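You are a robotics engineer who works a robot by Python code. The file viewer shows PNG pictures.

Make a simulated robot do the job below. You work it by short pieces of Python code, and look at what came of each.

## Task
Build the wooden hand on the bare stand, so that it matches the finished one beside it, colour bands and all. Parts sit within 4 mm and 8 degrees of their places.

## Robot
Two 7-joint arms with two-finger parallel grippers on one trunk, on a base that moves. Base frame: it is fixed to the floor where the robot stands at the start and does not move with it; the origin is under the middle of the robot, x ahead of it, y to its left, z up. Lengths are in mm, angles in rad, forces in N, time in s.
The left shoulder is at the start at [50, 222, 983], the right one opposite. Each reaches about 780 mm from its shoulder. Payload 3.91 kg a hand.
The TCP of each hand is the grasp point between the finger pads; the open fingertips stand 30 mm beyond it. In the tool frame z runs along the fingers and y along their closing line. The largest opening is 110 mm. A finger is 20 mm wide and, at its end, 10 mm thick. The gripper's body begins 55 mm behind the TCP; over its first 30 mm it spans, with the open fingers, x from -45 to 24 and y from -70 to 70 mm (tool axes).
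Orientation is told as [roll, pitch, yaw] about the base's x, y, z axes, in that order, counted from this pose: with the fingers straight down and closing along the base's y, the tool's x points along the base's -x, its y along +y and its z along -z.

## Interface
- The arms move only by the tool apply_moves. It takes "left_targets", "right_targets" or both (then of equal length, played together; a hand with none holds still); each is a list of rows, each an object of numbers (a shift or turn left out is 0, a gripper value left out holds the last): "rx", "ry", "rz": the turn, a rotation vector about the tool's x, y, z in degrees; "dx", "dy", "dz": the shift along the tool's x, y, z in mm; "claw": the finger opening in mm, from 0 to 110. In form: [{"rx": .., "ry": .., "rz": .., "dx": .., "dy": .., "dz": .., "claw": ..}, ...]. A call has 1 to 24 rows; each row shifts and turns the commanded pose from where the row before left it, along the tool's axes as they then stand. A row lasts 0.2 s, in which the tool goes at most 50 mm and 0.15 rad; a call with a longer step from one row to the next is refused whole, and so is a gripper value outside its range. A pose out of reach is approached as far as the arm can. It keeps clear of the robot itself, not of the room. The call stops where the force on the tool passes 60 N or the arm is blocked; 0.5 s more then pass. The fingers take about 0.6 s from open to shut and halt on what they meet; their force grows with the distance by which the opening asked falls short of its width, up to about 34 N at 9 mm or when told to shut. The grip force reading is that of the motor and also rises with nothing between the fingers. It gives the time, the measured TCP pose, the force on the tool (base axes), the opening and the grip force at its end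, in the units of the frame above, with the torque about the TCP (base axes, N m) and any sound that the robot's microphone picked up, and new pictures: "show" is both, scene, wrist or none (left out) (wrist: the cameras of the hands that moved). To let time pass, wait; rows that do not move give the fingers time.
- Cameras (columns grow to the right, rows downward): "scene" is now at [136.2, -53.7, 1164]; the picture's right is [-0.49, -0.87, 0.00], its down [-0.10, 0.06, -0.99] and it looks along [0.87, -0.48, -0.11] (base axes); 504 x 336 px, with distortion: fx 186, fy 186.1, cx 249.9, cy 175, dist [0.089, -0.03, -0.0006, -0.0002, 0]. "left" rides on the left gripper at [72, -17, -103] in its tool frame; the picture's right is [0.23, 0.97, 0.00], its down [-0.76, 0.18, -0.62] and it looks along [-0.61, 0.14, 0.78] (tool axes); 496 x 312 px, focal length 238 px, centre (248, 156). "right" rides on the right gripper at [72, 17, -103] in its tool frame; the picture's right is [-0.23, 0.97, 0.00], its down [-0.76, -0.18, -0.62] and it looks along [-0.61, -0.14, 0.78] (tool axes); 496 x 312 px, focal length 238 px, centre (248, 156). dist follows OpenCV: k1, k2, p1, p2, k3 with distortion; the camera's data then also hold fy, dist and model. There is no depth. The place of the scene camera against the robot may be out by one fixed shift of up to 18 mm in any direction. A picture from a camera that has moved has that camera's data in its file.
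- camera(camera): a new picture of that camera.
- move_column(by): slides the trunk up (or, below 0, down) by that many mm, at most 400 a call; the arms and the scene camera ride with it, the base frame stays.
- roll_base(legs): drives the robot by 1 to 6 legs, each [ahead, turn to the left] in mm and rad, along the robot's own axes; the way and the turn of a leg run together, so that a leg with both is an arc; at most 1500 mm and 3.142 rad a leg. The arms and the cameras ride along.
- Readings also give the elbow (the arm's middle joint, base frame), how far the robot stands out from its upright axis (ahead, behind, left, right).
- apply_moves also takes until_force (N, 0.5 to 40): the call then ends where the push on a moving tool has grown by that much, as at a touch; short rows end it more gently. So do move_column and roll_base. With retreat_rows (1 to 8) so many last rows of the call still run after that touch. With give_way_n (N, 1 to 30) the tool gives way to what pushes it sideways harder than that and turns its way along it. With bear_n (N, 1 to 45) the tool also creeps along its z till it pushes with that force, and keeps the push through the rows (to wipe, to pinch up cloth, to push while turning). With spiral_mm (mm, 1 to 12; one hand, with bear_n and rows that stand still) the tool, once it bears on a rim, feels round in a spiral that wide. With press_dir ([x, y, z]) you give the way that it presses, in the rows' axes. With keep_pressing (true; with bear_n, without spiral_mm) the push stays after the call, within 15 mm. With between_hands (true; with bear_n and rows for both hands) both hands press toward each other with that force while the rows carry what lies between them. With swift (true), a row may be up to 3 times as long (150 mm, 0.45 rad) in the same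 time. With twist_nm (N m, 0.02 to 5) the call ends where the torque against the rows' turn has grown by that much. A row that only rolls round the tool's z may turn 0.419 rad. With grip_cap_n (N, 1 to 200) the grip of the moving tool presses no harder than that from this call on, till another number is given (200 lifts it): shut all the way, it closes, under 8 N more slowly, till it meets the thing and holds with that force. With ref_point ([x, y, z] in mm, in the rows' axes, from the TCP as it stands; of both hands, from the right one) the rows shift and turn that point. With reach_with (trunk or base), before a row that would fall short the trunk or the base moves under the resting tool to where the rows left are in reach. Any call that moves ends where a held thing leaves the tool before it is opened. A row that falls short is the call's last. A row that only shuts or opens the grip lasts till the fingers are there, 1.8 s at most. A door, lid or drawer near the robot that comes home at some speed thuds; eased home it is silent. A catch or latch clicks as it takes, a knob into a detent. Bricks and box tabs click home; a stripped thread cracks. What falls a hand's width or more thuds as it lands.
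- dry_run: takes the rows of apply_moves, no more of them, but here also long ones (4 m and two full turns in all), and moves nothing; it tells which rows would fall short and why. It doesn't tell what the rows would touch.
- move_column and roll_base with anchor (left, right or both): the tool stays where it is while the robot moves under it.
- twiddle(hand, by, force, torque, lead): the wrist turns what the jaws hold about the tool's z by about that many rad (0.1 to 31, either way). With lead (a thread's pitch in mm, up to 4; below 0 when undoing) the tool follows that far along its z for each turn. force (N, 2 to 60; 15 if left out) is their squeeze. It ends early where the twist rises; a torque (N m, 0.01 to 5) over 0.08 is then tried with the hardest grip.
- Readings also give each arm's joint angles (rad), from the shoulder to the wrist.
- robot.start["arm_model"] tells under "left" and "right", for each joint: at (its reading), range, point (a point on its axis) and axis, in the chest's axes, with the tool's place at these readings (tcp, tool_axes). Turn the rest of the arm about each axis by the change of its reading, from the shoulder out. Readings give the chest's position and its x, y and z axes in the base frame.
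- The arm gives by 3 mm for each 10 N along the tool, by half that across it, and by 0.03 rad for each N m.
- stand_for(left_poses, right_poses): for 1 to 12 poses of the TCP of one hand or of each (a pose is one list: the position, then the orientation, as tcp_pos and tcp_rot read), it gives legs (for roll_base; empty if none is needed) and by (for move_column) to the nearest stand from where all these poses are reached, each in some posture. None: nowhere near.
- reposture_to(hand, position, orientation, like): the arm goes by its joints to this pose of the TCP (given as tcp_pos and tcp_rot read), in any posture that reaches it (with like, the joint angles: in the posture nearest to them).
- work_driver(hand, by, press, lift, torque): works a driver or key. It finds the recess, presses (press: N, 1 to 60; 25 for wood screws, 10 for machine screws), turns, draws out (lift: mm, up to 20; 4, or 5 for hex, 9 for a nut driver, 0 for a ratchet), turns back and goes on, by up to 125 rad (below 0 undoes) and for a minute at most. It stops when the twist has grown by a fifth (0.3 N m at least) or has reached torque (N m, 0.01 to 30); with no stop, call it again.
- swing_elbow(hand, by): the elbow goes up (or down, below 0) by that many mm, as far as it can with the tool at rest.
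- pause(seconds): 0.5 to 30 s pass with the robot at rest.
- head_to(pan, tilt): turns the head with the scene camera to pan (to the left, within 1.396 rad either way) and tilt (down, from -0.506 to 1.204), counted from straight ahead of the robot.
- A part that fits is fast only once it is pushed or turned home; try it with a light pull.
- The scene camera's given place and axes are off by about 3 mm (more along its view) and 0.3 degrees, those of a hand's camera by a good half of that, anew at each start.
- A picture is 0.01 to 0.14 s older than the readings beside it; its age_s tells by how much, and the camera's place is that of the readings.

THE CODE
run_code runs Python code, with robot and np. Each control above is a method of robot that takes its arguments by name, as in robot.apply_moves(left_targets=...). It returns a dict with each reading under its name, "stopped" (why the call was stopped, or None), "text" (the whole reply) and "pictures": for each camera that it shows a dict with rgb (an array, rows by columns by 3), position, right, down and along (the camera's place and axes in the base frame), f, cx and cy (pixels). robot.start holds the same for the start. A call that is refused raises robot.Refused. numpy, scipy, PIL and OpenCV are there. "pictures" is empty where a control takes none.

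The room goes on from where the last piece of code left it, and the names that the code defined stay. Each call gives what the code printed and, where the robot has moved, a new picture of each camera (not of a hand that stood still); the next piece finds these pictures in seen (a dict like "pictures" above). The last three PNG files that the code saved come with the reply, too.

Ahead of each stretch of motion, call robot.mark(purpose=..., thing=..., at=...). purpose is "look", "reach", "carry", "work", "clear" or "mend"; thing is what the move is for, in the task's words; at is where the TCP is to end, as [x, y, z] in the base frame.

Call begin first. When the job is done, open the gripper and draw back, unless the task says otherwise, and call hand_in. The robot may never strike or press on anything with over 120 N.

Request:
begin()

```text
The code runs in /workdir/runs/start0.
time_s: 0.0
left_tcp_pos: [398.9, 61.0, 1123.7]
left_tcp_rot: [0.0, -0.002, 0.001]
left_wrist_force: [0.8, 0.2, -0.1]
left_ft_torque: [-0.01, 0.0, -0.02]
left_grip_width: 110.1
left_grip_force: 0.0
left_joint angles: [2.313, 0.26, -1.539, 1.189, -0.942, 2.011, -2.054]
left_elbow: [266.6, 279.4, 1178.9]
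right_tcp_pos: [464.2, -248.7, 1098.9]
right_tcp_rot: [0.002, 0.001, 0.0]
right_wrist_force: [0.6, 0.6, -0.2]
right_ft_torque: [-0.01, 0.01, 0.02]
right_grip_width: 110.1
right_grip_force: 0.0
right_joint angles: [2.339, 0.593, -1.82, 1.133, -1.068, 2.011, -2.569]
right_elbow: [236.3, -368.7, 1159.1]
trunk travel left (down, up): [-225.0, 257.0]
robot x, y, heading: [-1.7, 0.1, 0.002]
stands out: [511.0, 293.0, 343.0, 440.0]
chest position: [1.0, -0.2, 983.5]
chest axes: [[1.0, 0.0, 0.0], [0.0, 1.0, 0.0], [0.0, 0.0, 1.0]]
head pan, tilt: [-0.508, 0.113]
at 0 s; pictures: scene, right, left
```

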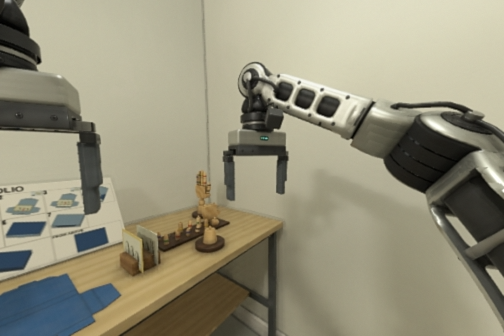

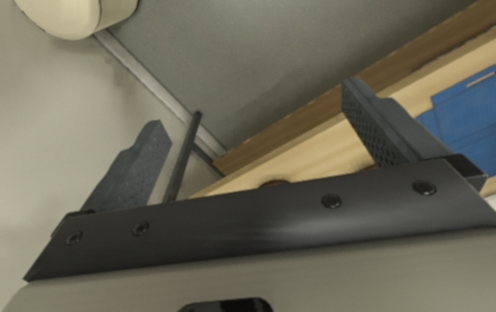

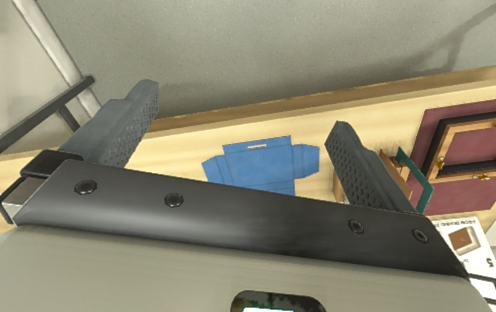

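```python
from PIL import Image
import numpy as np, cv2
st=robot.start
print(st.keys())
for k,v in st['pictures'].items():
    print(k,{a:(b if a!='rgb' else b.shape) for a,b in v.items()})
print(st['arm_model'])
def save(rgb,name,box=None,s=3):
    im=Image.fromarray(np.asarray(rgb).astype(np.uint8))
    if box: im=im.crop(box)
    im=im.resize((int(im.width*s),int(im.height*s)),Image.BICUBIC)
    im.save(name)
save(st['pictures']['scene']['rgb'],'a.png',(110,150,290,300),6)
save(st['pictures']['scene']['rgb'],'b.png',None,2.5)
```

```text
dict_keys(['stopped', 'text', 'time_s', 'left_tcp_pos', 'left_tcp_rot', 'left_wrist_force', 'left_ft_torque', 'left_grip_width', 'left_grip_force', 'left_joint angles', 'left_elbow', 'right_tcp_pos', 'right_tcp_rot', 'right_wrist_force', 'right_ft_torque', 'right_grip_width', 'right_grip_force', 'right_joint angles', 'right_elbow', 'trunk travel left (down, up)', 'robot x, y, heading', 'stands out', 'chest position', 'chest axes', 'head pan, tilt', 'pictures', 'arm_model'])
scene {'position': array([ 136.2,  -53.7, 1164. ]), 'right': array([-0.487 , -0.8734,  0.    ]), 'down': array([-0.0994,  0.0554, -0.9935]), 'along': array([ 0.8677, -0.4839, -0.1138]), 'f': 186.0, 'cx': 249.9, 'cy': 175.0, 'fy': 186.1, 'dist': array([ 0.089 , -0.03  , -0.0006, -0.0002,  0.    ]), 'model': 'radial', 'age_s': 0.044, 'rgb': (336, 504, 3)}
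right {'position': array([ 391.1, -231. , 1203. ]), 'right': array([ 2.274e-01,  9.738e-01, -3.000e-04]), 'down': array([ 0.7619, -0.1777,  0.6229]), 'along': array([ 0.6064, -0.1419, -0.7823]), 'f': 237.7, 'cx': 248.0, 'cy': 156.0, 'age_s': 0.054, 'rgb': (312, 496, 3)}
left {'position': array([ 326.8,   44.7, 1227.6]), 'right': array([-2.294e-01,  9.733e-01, -7.000e-04]), 'down': array([0.7607, 0.1798, 0.6237]), 'along': array([ 0.6072,  0.1425, -0.7817]), 'f': 237.7, 'cx': 248.0, 'cy': 156.0, 'age_s': 0.025, 'rgb': (312, 496, 3)}
{'left': {'at': [2.31186, 0.26058, -1.53921, 1.18909, -0.943, 2.00992, -2.05478], 'range': [[-1.15192, 2.96706], [-0.40143, 2.56563], [-2.56563, 2.56563], [0.03491, 2.51327], [-2.86234, 2.86234], [-2.00713, 2.00713], [-3.00197, 3.00197]], 'point': [[50.0, 157.8, 0.0], [50.0, 222.2, 0.0], [113.6, 245.2, 58.2], [265.5, 279.6, 198.1], [316.4, 217.8, 247.9], [399.1, 61.1, 331.4], [399.1, 61.1, 276.4]], 'axis': [[0.0, -1.0, 0.0], [-0.675, 0.0, 0.7378], [-0.7129, -0.2577, -0.6523], [0.6807, -0.0306, -0.7319], [-0.4221, 0.8002, -0.426], [0.8844, 0.4667, 0.0005], [-0.0009, 0.0006, 1.0]], 'slides': [False, False, False, False, False, False, False], 'tcp': [399.2, 61.0, 141.4], 'tool_axes': [[-1.0, -0.0016, -0.0009], [-0.0016, 1.0, -0.0006], [0.0009, -0.0006, -1.0]]}, 'right': {'at': [2.33892, 0.59394, -1.81968, 1.13202, -1.06744, 2.00992, -2.56965], 'range': [[-1.15192, 2.96706], [-0.40143, 2.56563], [-2.56563, 2.56563], [0.03491, 2.51327], [-2.86234, 2.86234], [-2.00713, 2.00713], [-3.00197, 3.00197]], 'point': [[50.0, -157.8, 0.0], [50.0, -222.2, 0.0], [103.2, -272.2, 51.4], [238.6, -372.7, 175.4], [314.8, -344.6, 223.3], [463.9, -248.7, 306.6], [463.9, -248.7, 251.6]], 'axis': [[0.0, -1.0, 0.0], [0.6948, 0.0, -0.7192], [0.596, -0.5596, 0.5758], [-0.5742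, 0.2042, 0.7928], [0.7613, 0.4894, 0.4253], [-0.5408, 0.8411, 0.0001], [0.0001, 0.0002, -1.0]], 'slides': [False, False, False, False, False, False, False], 'tcp': [463.9, -248.7, 116.6], 'tool_axes': [[-1.0, 0.0006, -0.0001], [0.0006, 1.0, 0.0002], [0.0001, 0.0002, -1.0]]}}
at 0 s; pictures: a.png, b.png
```

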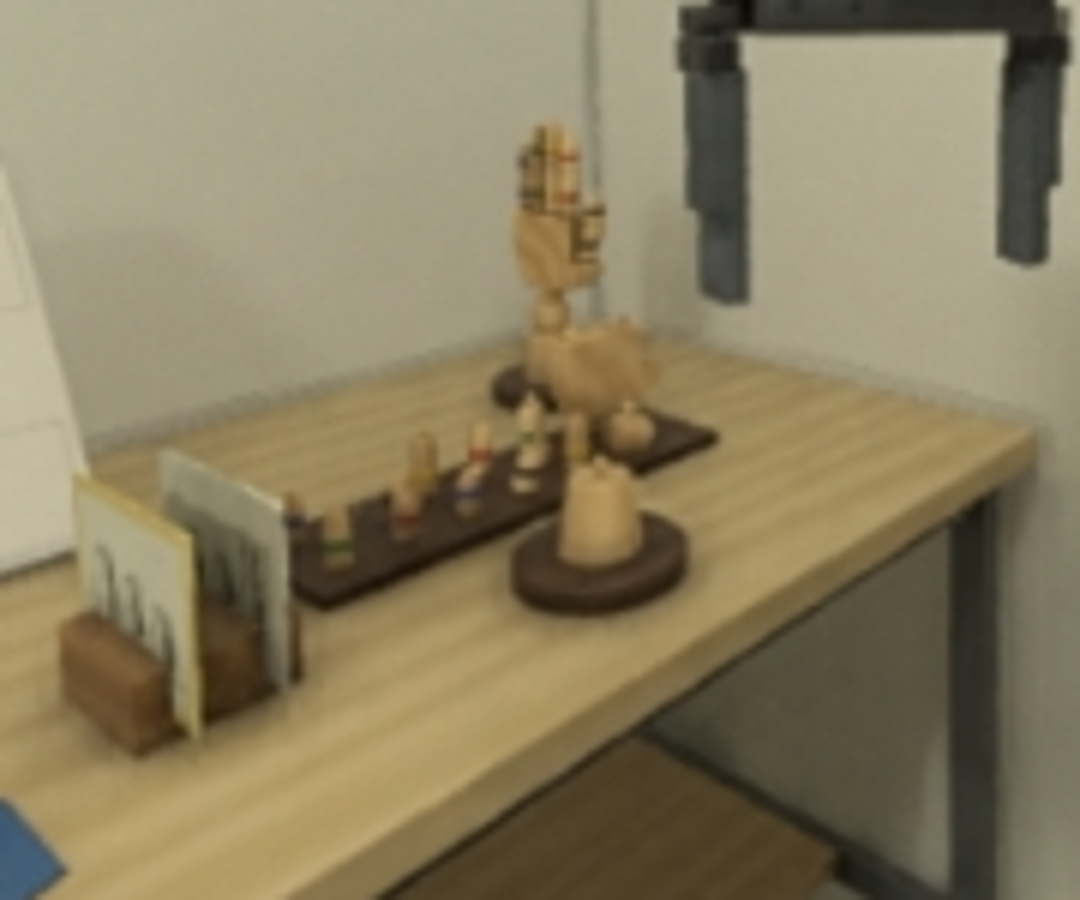

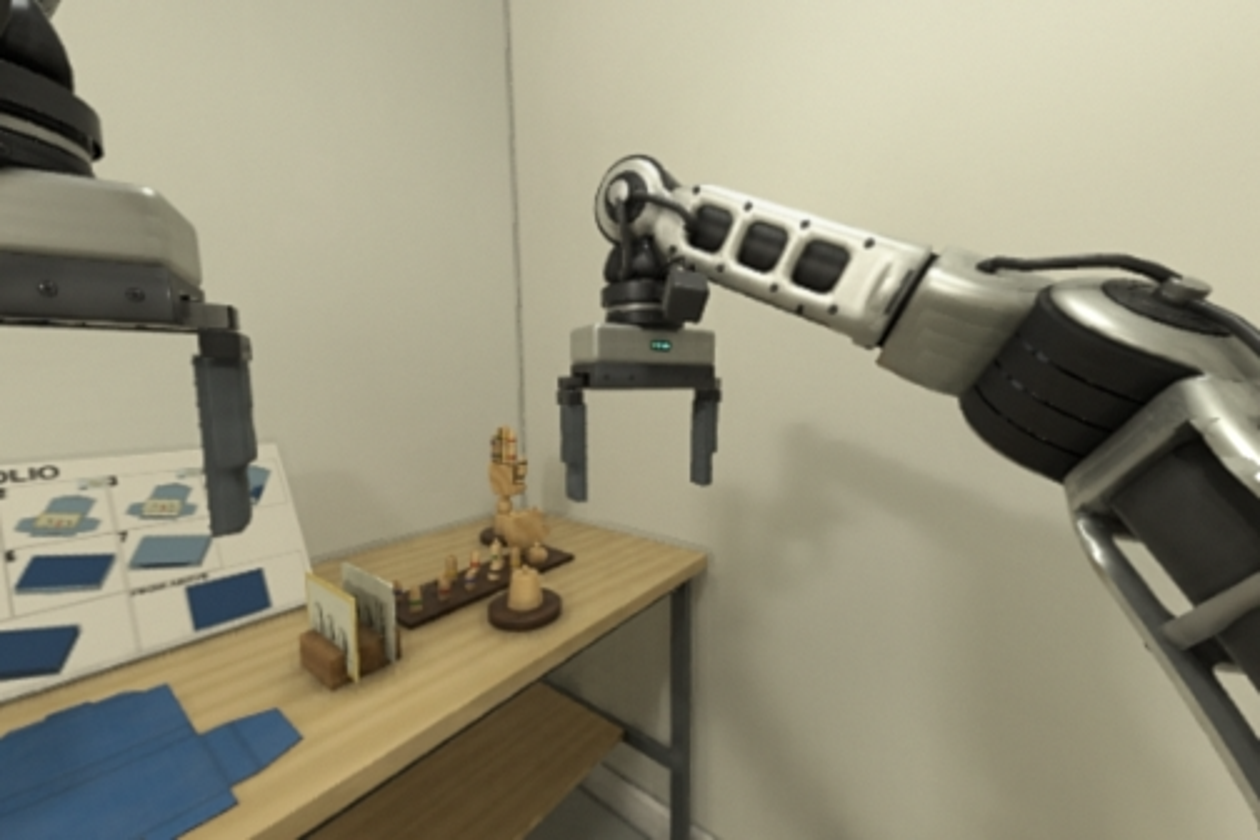

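```python
def ray(c,u,v):
    fy=c.get('fy',c['f'])
    if 'dist' in c and c['dist'] is not None:
        K=np.array([[c['f'],0,c['cx']],[0,fy,c['cy']],[0,0,1.]])
        p=cv2.undistortPointsIter(np.array([[[u,v]]],float),K,np.array(c['dist'],float),None,None,(cv2.TERM_CRITERIA_COUNT|cv2.TERM_CRITERIA_EPS,50,1e-9))[0,0]
    else: p=[(u-c['cx'])/c['f'],(v-c['cy'])/fy]
    d=p[0]*np.array(c['right'])+p[1]*np.array(c['down'])+np.array(c['along'])
    return np.array(c['position'],float),d/np.linalg.norm(d)
def onz(c,u,v,z):
    o,d=ray(c,u,v); return o+d*(z-o[2])/d[2]
def proj(c,P):
    P=np.atleast_2d(P)-np.array(c['position'])
    x=P@np.array(c['right']);y=P@np.array(c['down']);z=P@np.array(c['along'])
    x=x/z;y=y/z
    if 'dist' in c and c['dist'] is not None:
        k1,k2,p1,p2,k3=c['dist'];r2=x*x+y*y
        s=1+k1*r2+k2*r2*r2+k3*r2**3
        x,y=x*s+2*p1*x*y+p2*(r2+2*x*x),y*s+p1*(r2+2*y*y)+2*p2*x*y
    return np.stack([c['cx']+c['f']*x,c['cy']+c.get('fy',c['f'])*y],1).squeeze()
def tri(obs):
    A=np.zeros((3,3));b=np.zeros(3)
    for c,u,v in obs:
        o,d=ray(c,u,v);M=np.eye(3)-np.outer(d,d);A+=M;b+=M@o
    P=np.linalg.solve(A,b)
    return P,[np.round(proj(c,P)-[u,v],1) for c,u,v in obs]
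from PIL import ImageDraw
def zoom(c,name,box=None,s=4,grid=10,pts=None):
    rgb=c['rgb'] if isinstance(c,dict) else c
    im=Image.fromarray(np.asarray(rgb).astype(np.uint8))
    if box is None: box=(0,0,im.width,im.height)
    box=tuple(int(b) for b in box)
    im=im.crop(box); im=im.resize((int(im.width*s),int(im.height*s)),Image.BICUBIC)
    d=ImageDraw.Draw(im)
    if grid:
        for x in range((box[0]//grid+1)*grid,box[2],grid):
            X=(x-box[0]+.5)*s; d.line([(X,0),(X,8)],fill=(255,0,0)); d.text((X+2,8),str(x),fill=(255,0,0))
        for y in range((box[1]//grid+1)*grid,box[3],grid):
            Y=(y-box[1]+.5)*s; d.line([(0,Y),(8,Y)],fill=(255,0,0)); d.text((10,Y-4),str(y),fill=(255,0,0))
    if pts is not None:
        for p in np.atleast_2d(pts):
            X=(p[0]-box[0]+.5)*s;Y=(p[1]-box[1]+.5)*s
            d.line([(X-4,Y),(X+4,Y)],fill=(0,255,255));d.line([(X,Y-4),(X,Y+4)],fill=(0,255,255))
    im.save(name); return im
P0=st['pictures']
zoom(P0['left'],'a.png',None,2.5,20)
zoom(P0['right'],'b.png',None,2.5,20)
zoom(P0['scene'],'c.png',(0,190,300,336),4,20)
```

```text
at 0 s; pictures: a.png, b.png, c.png
```

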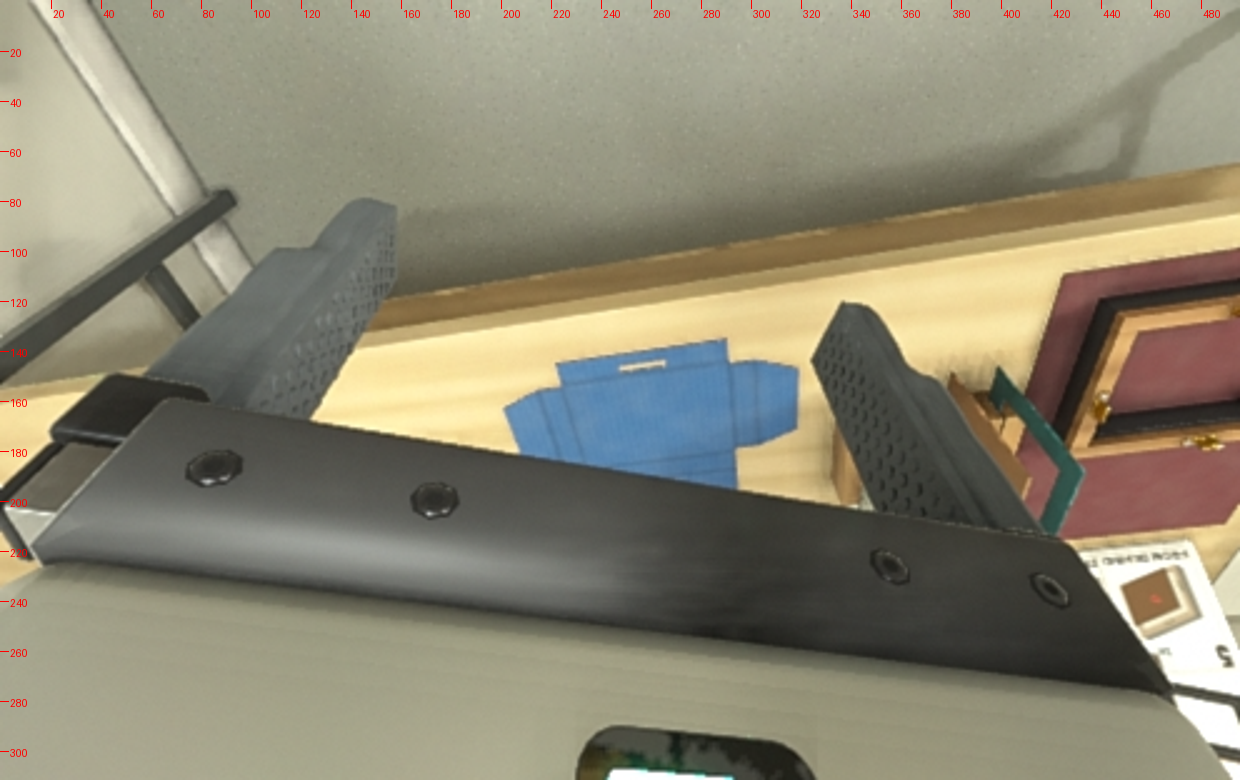

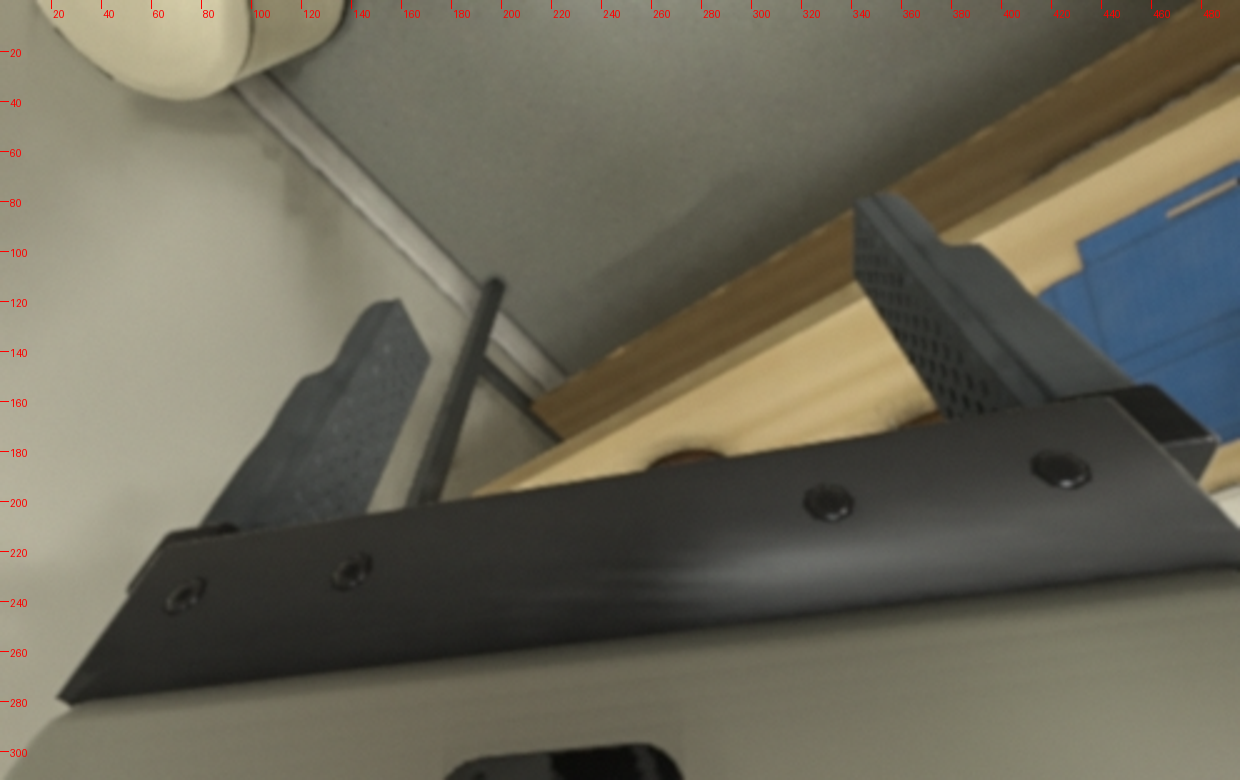

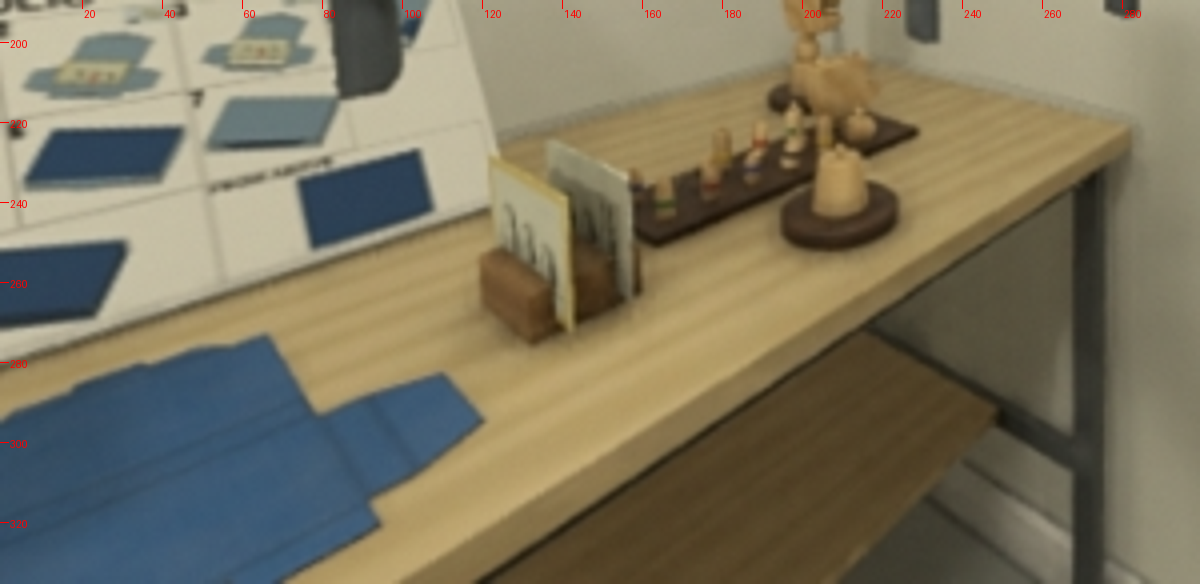

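```python
S,L,R=P0['scene'],P0['left'],P0['right']
print(tri([(L,222,144.5),(R,430.5,96),(S,94.5,320.5)]))
print(tri([(L,222,144.5),(R,430.5,96)]))
print(tri([(L,201,162.5),(S,120,294.5)]))
for z in (830,850):
  print(z)
  for n,(u,v) in dict(stand=(209.5,243),edge1=(110,330),edge2=(282,221),trayFL=(163,249),trayFR=(229,222),model=(201,214),back=(225,205),back2=(125,224),cards=(132,274)).items():
    print(n,onz(S,u,v,z).round())
  print(onz(L,160,137,z),onz(L,480,91,z))
print(onz(L,90,78,0),onz(R,198,112,0),onz(R,100,32,0),onz(R,220,150,0))
```

```text
(array([649.59637779,  55.63346231, 791.52097425]), [array([-1.9,  0.7]), array([1. , 0.1]), array([-1.7,  2.2])])
(array([653.83556833,  59.76216315, 782.62160088]), [array([-0. ,  0.2]), array([-0.1, -0.3])])
(array([708.4763164 ,  15.65734596, 796.99296142]), [array([-1.7,  0.5]), array([-1.8,  1.4])])
830
stand [ 799. -250.  830.]
edge1 [560.  13. 830.]
edge2 [ 846. -633.  830.]
trayFL [840. -98. 830.]
trayFR [ 961. -396.  830.]
model [1152. -309.  830.]
back [1256. -492.  830.]
back2 [1191.   34.  830.]
cards [735. -14. 830.]
[628.75518497 -66.35975679 830.        ] [399.93514189 480.00025346 830.        ]
850
stand [ 759. -238.  850.]
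edge1 [535.   9. 850.]
edge2 [ 803. -598.  850.]
trayFL [798. -95. 850.]
trayFR [ 912. -376.  850.]
model [1091. -294.  850.]
back [1189. -465.  850.]
back2 [1128.   29.  850.]
cards [699. -16. 850.]
[613.56629236 -60.77324991 850.        ] [396.25631182 458.10386245 850.        ]
[ 961.90962818 -656.89234487    0.        ] [ 950.73245238 -651.65512708    0.        ] [ 464.29308536 -943.32991244    0.        ] [1235.89849976 -611.08717599    0.        ]
at 0 s; pictures: none, as the robot has not moved
```

```python
z=785
for n,(u,v) in dict(stand=(209.5,245),edge1=(110,330),edge2=(282,221),trayFL=(163,250),trayFR=(229,223),model=(201,216),back=(225,205),back2=(125,224),cards=(132,274)).items():
    print(n,onz(S,u,v,z).round())
print(onz(L,160,137,z),onz(L,480,91,z),onz(R,340,119,z),onz(R,490,42,z),onz(R,195,197,z), onz(R,275,180,800))
print(st['text'])
```

```text
stand [ 871. -271.  785.]
edge1 [617.  22. 785.]
edge2 [ 941. -711.  785.]
trayFL [ 927. -103.  785.]
trayFR [1058. -437.  785.]
model [1251. -334.  785.]
back [1407. -551.  785.]
back2 [1333.   46.  785.]
cards [816.  -8. 785.]
[662.93019333 -78.92939728 785.        ] [408.21250956 529.26713326 785.        ] [ 664.80740181 -106.14675377  785.        ] [573.75101806 130.32884257 785.        ] [ 816.73321205 -472.3870177   785.        ] [ 788.33929232 -258.57618925  800.        ]
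time_s: 0.0
left_tcp_pos: [398.9, 61.0, 1123.7]
left_tcp_rot: [0.0, -0.002, 0.001]
left_wrist_force: [0.8, 0.2, -0.1]
left_ft_torque: [-0.01, 0.0, -0.02]
left_grip_width: 110.1
left_grip_force: 0.0
left_joint angles: [2.313, 0.26, -1.539, 1.189, -0.942, 2.011, -2.054]
left_elbow: [266.6, 279.4, 1178.9]
right_tcp_pos: [464.2, -248.7, 1098.9]
right_tcp_rot: [0.002, 0.001, 0.0]
right_wrist_force: [0.6, 0.6, -0.2]
right_ft_torque: [-0.01, 0.01, 0.02]
right_grip_width: 110.1
right_grip_force: 0.0
right_joint angles: [2.339, 0.593, -1.82, 1.133, -1.068, 2.011, -2.569]
right_elbow: [236.3, -368.7, 1159.1]
trunk travel left (down, up): [-225.0, 257.0]
robot x, y, heading: [-1.7, 0.1, 0.002]
stands out: [511.0, 293.0, 343.0, 440.0]
chest position: [1.0, -0.2, 983.5]
chest axes: [[1.0, 0.0, 0.0], [0.0, 1.0, 0.0], [0.0, 0.0, 1.0]]
head pan, tilt: [-0.508, 0.113]
at 0 s; pictures: none, as the robot has not moved
```

```python
robot.mark(purpose="look",thing="floor on the way to the bare stand",at=[464,-249,1099])
r=robot.head_to(pan=-0.8,tilt=0.7)
S1=r['pictures']['scene']
zoom(S1,'a.png',None,2.5,20)
print({k:v for k,v in S1.items() if k!='rgb'})
```

```text
{'position': array([ 108.9,  -70.9, 1101.2]), 'right': array([-0.7168, -0.6973,  0.    ]), 'down': array([-0.4482,  0.4607, -0.7661]), 'along': array([ 0.5342, -0.5491, -0.6427]), 'f': 186.0, 'cx': 249.9, 'cy': 175.0, 'fy': 186.1, 'dist': array([ 0.089 , -0.03  , -0.0006, -0.0002,  0.    ]), 'model': 'radial', 'age_s': 0.036}
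at 1 s; pictures: scene, a.png
```

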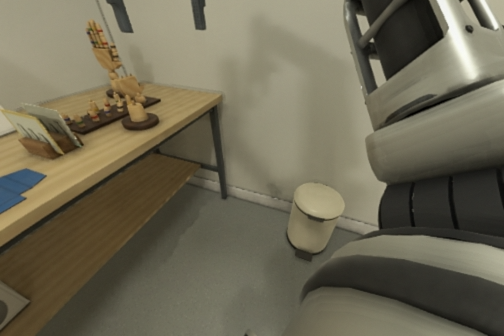

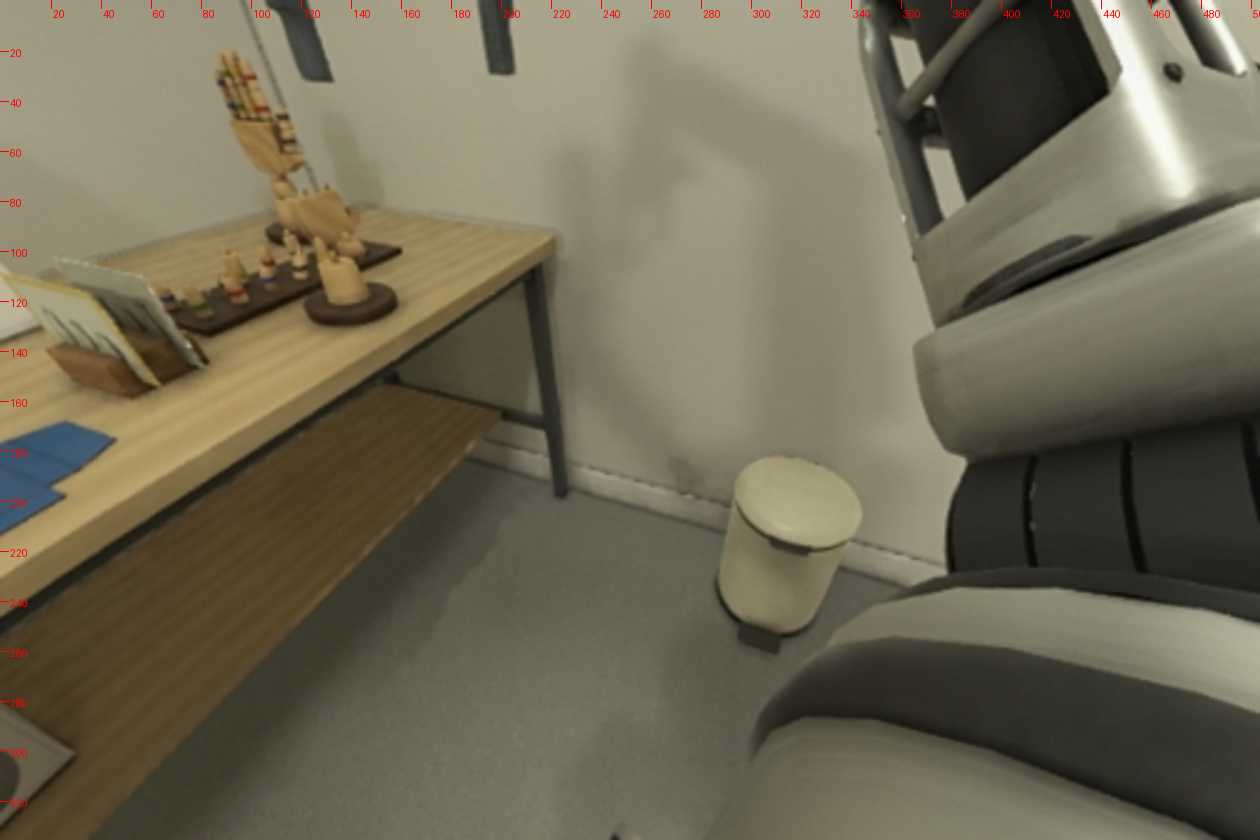

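```python
H=0.395
A=np.array([np.cos(H),np.sin(H),0]);Lf=np.array([-np.sin(H),np.cos(H),0])
def tf(P): P=np.array(P,float); return np.array([P@A,P@Lf,P[2]])
def ft(a,l,z): return a*A+l*Lf+np.array([0,0,z])
for n,(u,v,z) in dict(pedal=(302,258,20),pedal2=(294,254,20),binL=(286,233,0),binF=(315,251,0),leg=(223,197,0),wall1=(250,202,0),wall2=(360,233,0),e1=(0,226,785),e2=(221,93,785),e3=(130,149,785),rob=(247,333,100)).items():
    print(n,tf(onz(S1,u,v,z)).round())
print(tf(tri([(S1,221,92.5),(S,282,220.5)])[0]))
print(tf(tri([(S1,45.5,175),(S,120,294.5),(L,201,162.5)])[0]))
print(tf(tri([(S1,199,163.5),(S,249,292)])[0]))
print([tf(p).round() for p in [onz(L,160,137,785),onz(L,480,91,785),onz(R,340,119,785),onz(R,490,42,785),onz(R,195,197,785)]])
print(tf(onz(R,80,39,300)),tf(onz(R,135,10,0)))
print(r['text'])
```

```text
pedal [ -12. -718.   20.]
pedal2 [  36. -724.   20.]
binL [ 111. -857.    0.]
binF [ -79. -803.    0.]
leg [ 656. -992.    0.]
wall1 [  434. -1022.     0.]
wall2 [ -334. -1043.     0.]
e1 [ 597. -143.  785.]
e2 [  608. -1037.   785.]
e3 [ 598. -438.  785.]
rob [ 155. -282.  100.]
[ 558.07622694 -949.77887224  816.48352613]
[ 659.90643263 -259.97445914  797.27428239]
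[ 681.04140042 -825.95518256  441.65278336]
[array([ 582., -328.,  785.]), array([580., 331., 785.]), array([ 573., -354.,  785.]), array([ 580., -100.,  785.]), array([ 572., -750.,  785.])]
[  89.14081738 -954.84197262  300.        ] [ 103.99225681 -848.30250654    0.        ]
time_s: 1.4
left_tcp_pos: [398.9, 61.0, 1123.7]
left_tcp_rot: [0.0, -0.002, 0.001]
left_wrist_force: [-0.3, -0.1, 0.1]
left_ft_torque: [0.02, 0.01, 0.0]
left_grip_width: 110.1
left_grip_force: 0.0
left_joint angles: [2.313, 0.26, -1.539, 1.189, -0.942, 2.011, -2.054]
left_elbow: [266.6, 279.4, 1178.9]
right_tcp_pos: [464.2, -248.7, 1098.9]
right_tcp_rot: [0.002, 0.001, 0.0]
right_wrist_force: [-0.2, 0.4, 0.7]
right_ft_torque: [-0.02, -0.03, 0.01]
right_grip_width: 110.1
right_grip_force: 0.2
right_joint angles: [2.339, 0.593, -1.82, 1.133, -1.068, 2.011, -2.569]
right_elbow: [236.3, -368.7, 1159.1]
trunk travel left (down, up): [-225.0, 257.0]
robot x, y, heading: [-1.7, 0.1, 0.002]
stands out: [511.0, 293.0, 343.0, 440.0]
chest position: [1.0, -0.2, 983.5]
chest axes: [[1.0, 0.0, 0.0], [0.0, 1.0, 0.0], [0.0, 0.0, 1.0]]
head pan, tilt: [-0.799, 0.698]
at 1 s; pictures: none, as the robot has not moved
```

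```python
def sim(legs,p0=(0,0,0)):
    x,y,h=p0; out=[(x,y,h)]
    for d,t in legs:
        for i in range(40):
            x+=d/40*np.cos(h+t/80);y+=d/40*np.sin(h+t/80);h+=t/40;out.append((x,y,h))
    return np.array(out)
def clear(legs):
    o=sim(legs); m=1e9;mb=1e9
    for x,y,h in o:
        Rm=np.array([[np.cos(h),-np.sin(h)],[np.sin(h),np.cos(h)]])
        for p in [(511,-320),(236,-440),(315,-410)]:
            q=Rm@p+[x,y]; m=min(m,q@Lf[:2]+1030)
        b=Rm.T@(ft(12,-718,0)[:2]-[x,y]); mb=min(mb,np.hypot(max(abs(b[0])-293,0),max(abs(b[1])-260,0)))
    return round(m),round(mb),tf([o[-1,0],o[-1,1],0]).round(),round(o[-1,2],3)
from scipy.optimize import fsolve
tg=ft(270,-400,0)
for d2 in (150,250,350,450):
    f=lambda p:sim([[0,p[0]],[p[1],0],[d2,H-p[0]]])[-1,:2]-tg[:2]
    p=fsolve(f,[-.8,300]); legs=[[0,p[0]],[p[1],0],[d2,H-p[0]]]
    print(np.round(legs,3).tolist(),clear(legs))
print(tf(tri([(S1,91,20),(S,202,170)])[0]))
ps=[list(ft(a,l,z))+[0,0,H+y] for a,l,z,y in [(700,-587,900,0),(700,-587,1090,0),(900,-480,830,0),(880,-790,850,0)]]
print(robot.stand_for(right_poses=ps))
```

```text
[[0.0, -0.741], [356.75, 0.0], [150.0, 1.136]] (80, 32, array([ 270., -400.,    0.]), np.float64(0.395))
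[[0.0, -0.873], [274.123, 0.0], [250.0, 1.268]] (100, 34, array([ 270., -400.,    0.]), np.float64(0.395))
[[0.0, -1.033], [191.758, 0.0], [350.0, 1.428]] (113, 36, array([ 270., -400.,    0.]), np.float64(0.395))
[[0.0, -1.232], [108.001, 0.0], [450.0, 1.627]] (121, 38, array([ 270., -400.,    0.]), np.float64(0.395))
[1009.73640173 -791.91418605 1067.12928249]
{'stopped': None, 'text': 'legs: [[0.0, -0.278], [546.0, 0.0], [0.0, 0.801]]\nby: 0.0', 'legs': [[0.0, -0.278], [546.0, 0.0], [0.0, 0.801]], 'by': 0.0, 'pictures': {}}
at 1 s; pictures: scene
```

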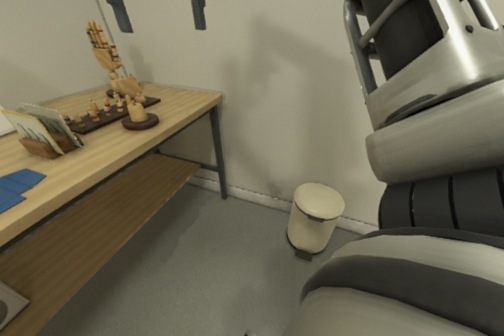

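```python
tg=ft(300,-390,0)
f=lambda p:sim([[0,p[0]],[p[1],0],[250,H-p[0]]])[-1,:2]-tg[:2]
p=fsolve(f,[-.8,300]); legs=[[0,float(p[0])],[float(p[1]),0],[250,float(H-p[0])]]
print(legs,clear(legs))
e=ft(300+464,-390-249,1219)
robot.mark(purpose="reach",thing="bare stand and the tray of parts",at=e.tolist())
r=robot.move_column(by=120)
print(r['stopped'])
r=robot.roll_base(legs=legs)
print(r['text'])
S2=r['pictures']['scene']
robot.mark(purpose="look",thing="parts of the wooden hand",at=r['right_tcp_pos'])
r=robot.head_to(pan=-0.35,tilt=0.6)
S3=r['pictures']['scene']
zoom(S3,'a.png',None,2.5,20)
```

```text
[[0, -0.7910104854323599], [278.70632979278787, 0], [250, 1.1860104854323599]] (114, 57, array([ 300., -390.,    0.]), np.float64(0.395))
None
time_s: 10.7
left_tcp_pos: [775.1, -22.5, 1244.0]
left_tcp_rot: [-0.001, -0.001, 0.413]
left_wrist_force: [0.5, -0.1, 0.4]
left_ft_torque: [-0.03, -0.04, 0.0]
left_grip_width: 110.1
left_grip_force: 0.0
left_joint angles: [2.309, 0.262, -1.534, 1.192, -0.946, 2.011, -2.053]
left_elbow: [566.0, 124.7, 1300.6]
right_tcp_pos: [957.2, -282.6, 1219.2]
right_tcp_rot: [-0.001, -0.001, 0.408]
right_wrist_force: [-0.4, 0.5, -0.2]
right_ft_torque: [0.03, 0.02, -0.03]
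right_grip_width: 110.1
right_grip_force: 0.0
right_joint angles: [2.337, 0.597, -1.815, 1.136, -1.07, 2.011, -2.567]
right_elbow: [800.2, -487.0, 1278.9]
trunk travel left (down, up): [-345.0, 137.0]
robot x, y, heading: [438.3, -235.5, 0.413]
stands out: [511.0, 293.0, 343.0, 441.0]
chest position: [432.8, -240.0, 1103.6]
chest axes: [[0.9172, 0.3983, -0.0001], [-0.3983, 0.9172, -0.0001], [0.0, 0.0001, 1.0]]
head pan, tilt: [-0.799, 0.698]
at 12 s; pictures: scene, right, left, a.png
```

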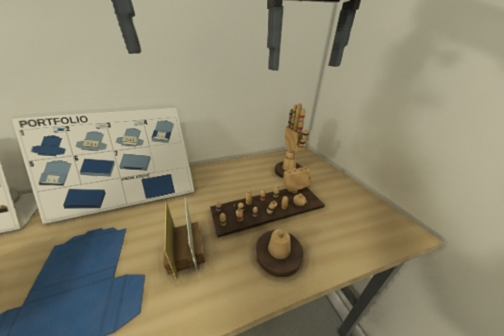

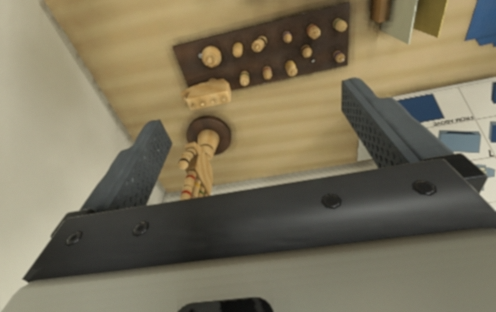

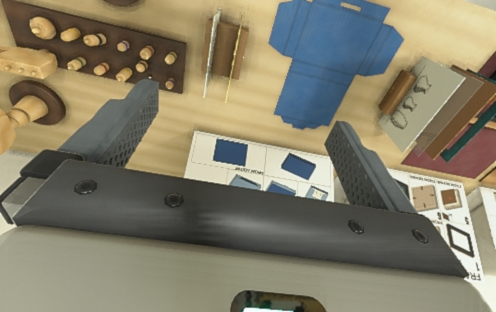

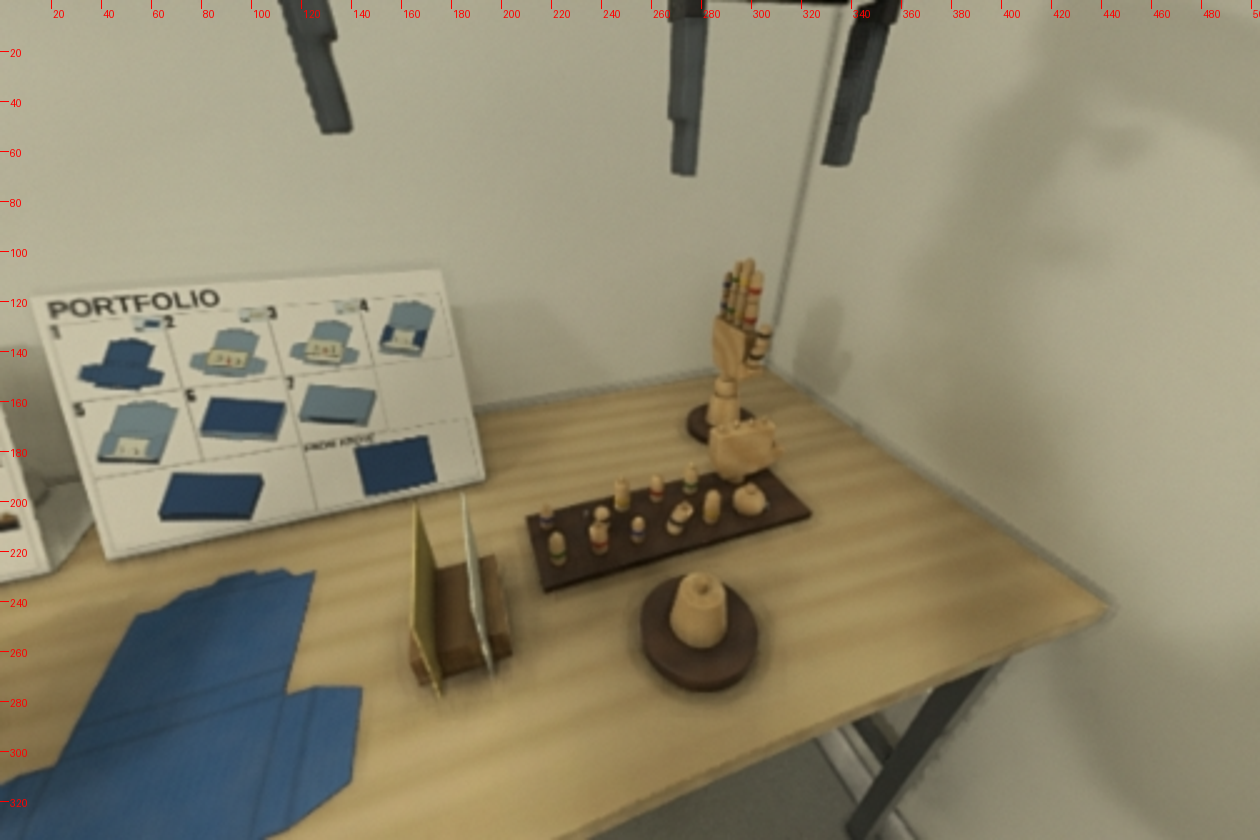

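```python
L2,R2=seen['left'],seen['right'];S3b=seen['scene']
def avg(cam,n=6):
    cs=[robot.camera(camera=cam)['pictures'][cam] for i in range(n)]
    c=dict(cs[-1]); c['rgb']=np.mean([x['rgb'].astype(float) for x in cs],0); return c
S3=avg('scene');L2=avg('left');R2=avg('right')
zoom(S3,'a.png',(200,95,340,285),6,10)
zoom(L2,'b.png',(0,0,200,160),6,10)
zoom(R2,'c.png',(160,0,360,205),5.5,10)
```

```text
at 12 s; pictures: a.png, b.png, c.png
```

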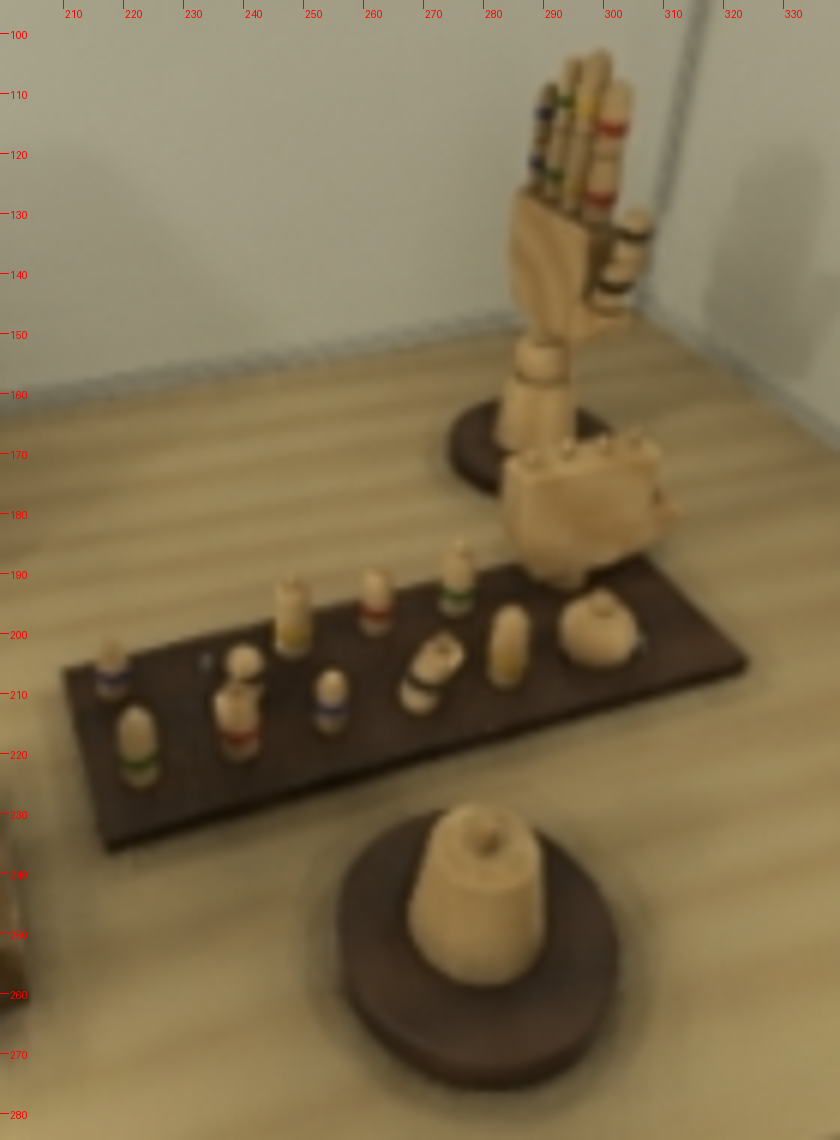

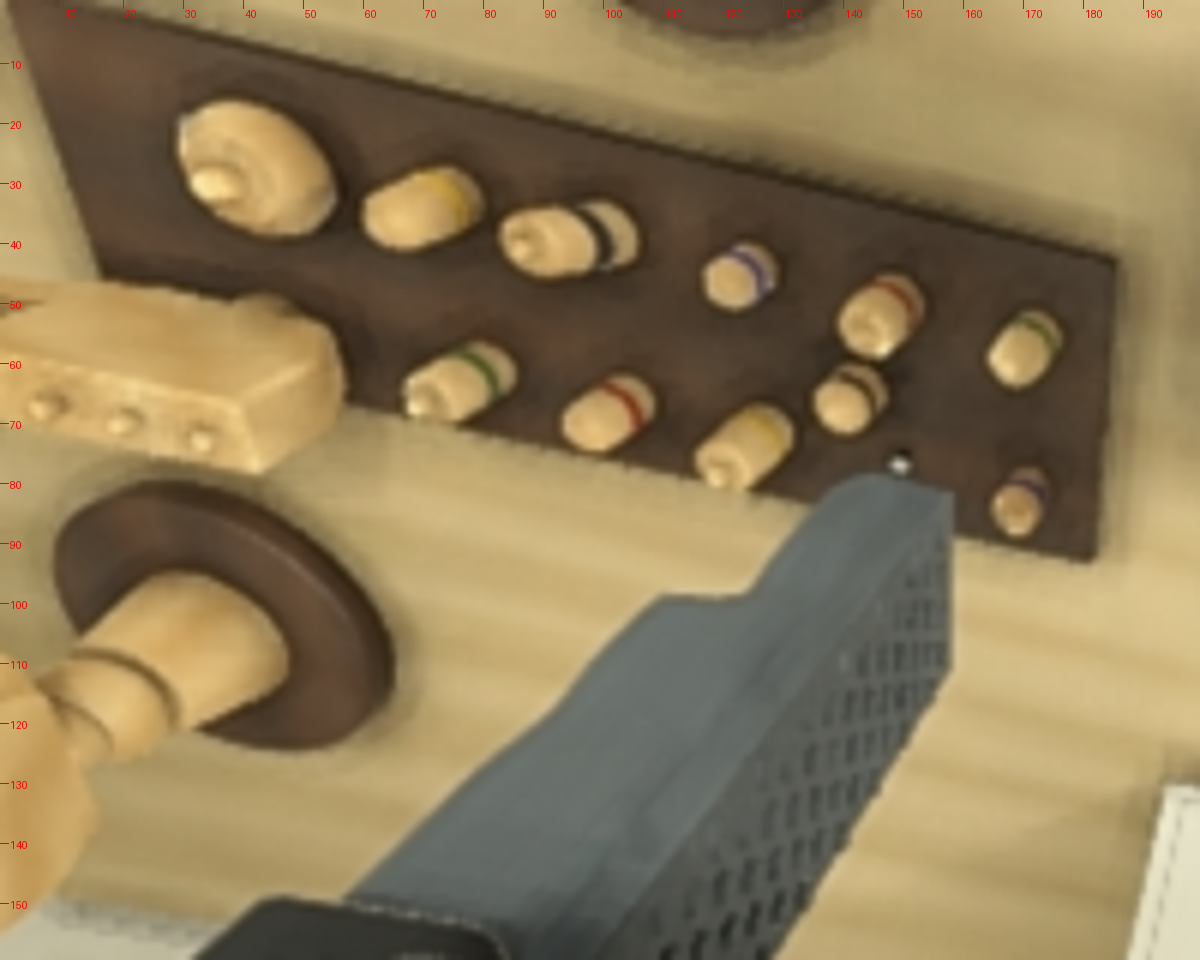

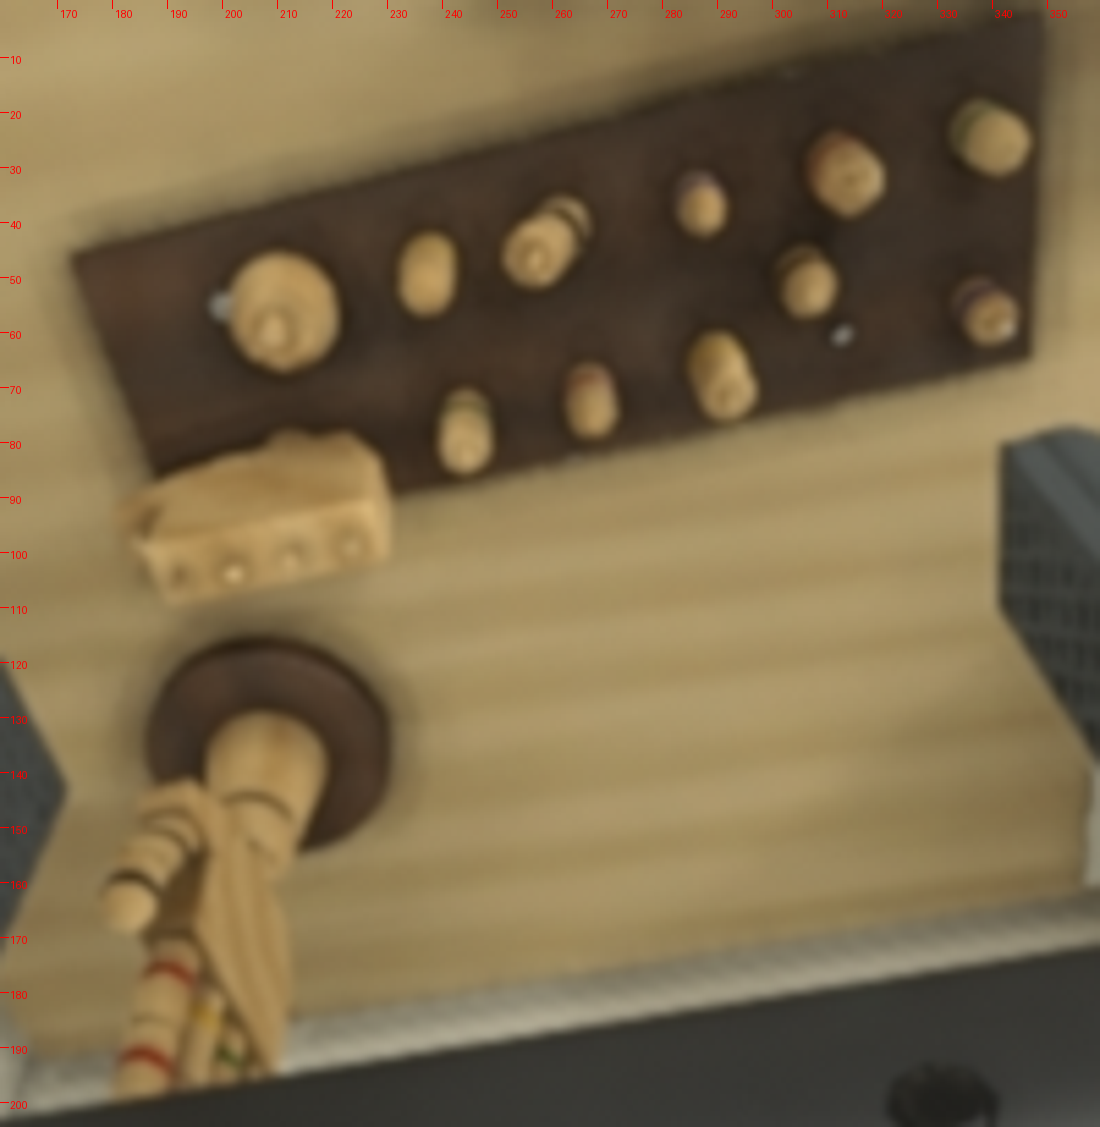

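```python
np.set_printoptions(suppress=True,precision=1,linewidth=160)
obs=dict(
trayFL=[(S3,217.3,235),(L2,185.5,43.3),(R2,350,3)],
trayBL=[(S3,209.7,206.3),(L2,182,93),(R2,347,64.5)],
trayFR=[(S3,324,204.5),(R2,172.5,46)],
pin=[(S3,233.7,204.5),(L2,149.5,76.7),(R2,312.7,60.5)],
pin2=[(S3,306,201.5),(R2,199.5,55.3),(L2,29.5,20)],
ballpeg=[(S3,299.7,193.5),(L2,34.5,30),(R2,209,60)],
yel_tip=[(S3,285,197),(L2,65,36),(R2,237,53)],
blk_prox=[(S3,274,201.5),(L2,86,39.5),(R2,256.5,47)],
blu_tip=[(S3,254.7,207.5),(L2,121,46.5),(R2,287.3,38.5)],
red_prox=[(S3,238.7,208.5),(L2,143.5,54),(R2,314.5,33)],
grn_tip=[(S3,222,214),(L2,168.5,59),(R2,342,26)],
grn_prox=[(S3,276,185.5),(L2,70,66.5),(R2,244.3,81.5)],
red_tip=[(S3,262,190.5),(L2,97.5,70),(R2,267.5,75)],
yel_prox=[(S3,248,191),(L2,119,78),(R2,292,72)],
blk_tip=[(S3,240.2,204),(L2,139.5,66.7),(R2,306.5,52.5)],
blu_prox=[(S3,218,202),(L2,168.5,85.5),(R2,340.5,58)],
palm1=[(S3,288,169.5),(L2,33,72.5),(R2,223.5,99)],
palm2=[(S3,294.5,168.3),(L2,20,69.7),(R2,212.5,101.5)],
palm3=[(S3,300.5,167.5),(L2,7,67.3),(R2,202,104)],
palm4=[(S3,306.3,166.5),(R2,192,104.5)],
m_thumb=[(S3,305.5,131.5),(R2,183,164.5)],
m_red1=[(S3,299.3,127.5),(R2,190,176.5)],
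m_red2=[(S3,301.5,115.5),(R2,186,192.5)],
)
for k,o in obs.items():
    P,e=tri(o); print(k,tf(P),e)
print(tf(tri([(S3,280.5,234),(S1,136,103),(S,209.5,226.5)])[0]))
print(tf(onz(S3,280.5,234,860)),tf(onz(S3,280.5,234,870)))
print(tf(r['chest position']))
```

```text
trayFL [ 793.9 -440.9  799.6] [array([-2. ,  0.5]), array([-1.8,  0.6]), array([-1.2, -1.1])]
trayBL [ 908.8 -440.2  801.9] [array([-1.1,  0.8]), array([-1.9,  0.6]), array([ 0.1, -0.4])]
trayFR [ 791.7 -790.7  810.2] [array([-1.2, -0.2]), array([-1.7, -0.8])]
pin [ 881.8 -513.6  810.8] [array([-1.2,  0.8]), array([-2. ,  0.4]), array([-0.1, -0.3])]
pin2 [ 821.  -742.9  810. ] [array([-1.3,  0.2]), array([-1.1, -0.5]), array([-1.4, -0.2])]
ballpeg [ 826.5 -717.3  843.8] [array([-1.3,  1. ]), array([-3.5, -0.2]), array([-0. , -0.2])]
yel_tip [ 823.3 -661.3  847.4] [array([-1.9,  1. ]), array([-3.7,  0.3]), array([-0.6, -0.8])]
blk_prox [ 821.5 -623.8  843. ] [array([-1.8,  0.7]), array([-2.6,  0.4]), array([-1. , -0.9])]
blu_tip [ 822.  -562.8  835.2] [array([-1.4,  1.2]), array([-3.1,  0.7]), array([ 0. , -0.7])]
red_prox [ 821.  -514.2  847.7] [array([-1.2,  1.3]), array([-2.8,  0.6]), array([ 0.5, -0.3])]
grn_tip [ 820.4 -465.3  844. ] [array([-1.2,  1.1]), array([-2.4,  0.8]), array([ 0.3, -0.6])]
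grn_prox [ 879.7 -659.3  852.6] [array([-1.3,  0.8]), array([-2.7, -0.1]), array([-0.3, -0.1])]
red_tip [ 879.4 -610.4  843.9] [array([-1.1,  1. ]), array([-2.7,  0.6]), array([ 0.1, -0.5])]
yel_prox [ 880.4 -562.5  854.4] [array([-1.1,  0.9]), array([-2.4,  0.3]), array([ 0.1, -0.2])]
blk_tip [ 856.5 -528.5  830.3] [array([-1.2,  0.9]), array([-2.3,  0.7]), array([-0. , -0.6])]
blu_prox [ 879.7 -464.7  837.8] [array([-1.2,  1. ]), array([-2.3,  0.4]), array([ 0.2, -0.1])]
palm1 [ 885.7 -700.1  901.7] [array([-1.5,  1.2]), array([-4.2,  0.2]), array([-0.1, -0.3])]
palm2 [ 885.9 -722.8  901.4] [array([-1.8,  1.1]), array([-4.6,  0.1]), array([-0.4, -0.5])]
palm3 [ 887.2 -745.6  899.6] [array([-2.,  1.]), array([-4.3, -0.2]), array([-0.9, -0.5])]
palm4 [ 878.9 -763.2  909.1] [array([-1.2, -0.2]), array([-1.9, -0.8])]
m_thumb [ 948.2 -788.   999.2] [array([-0.9, -0.1]), array([-1.6, -0.6])]
m_red1 [ 975.9 -782.7 1003.8] [array([-0.4, -0.1]), array([-0.7, -0.2])]
m_red2 [ 974.8 -781.9 1044.3] [array([-0.6, -0.1]), array([-1.1, -0.4])]
[ 694.8 -586.8  862.9]
[ 697.7 -586.4  860. ] [ 690.9 -581.9  870. ]
[ 307.2 -388.2 1103.6]
at 12 s; pictures: none, as the robot has not moved
```

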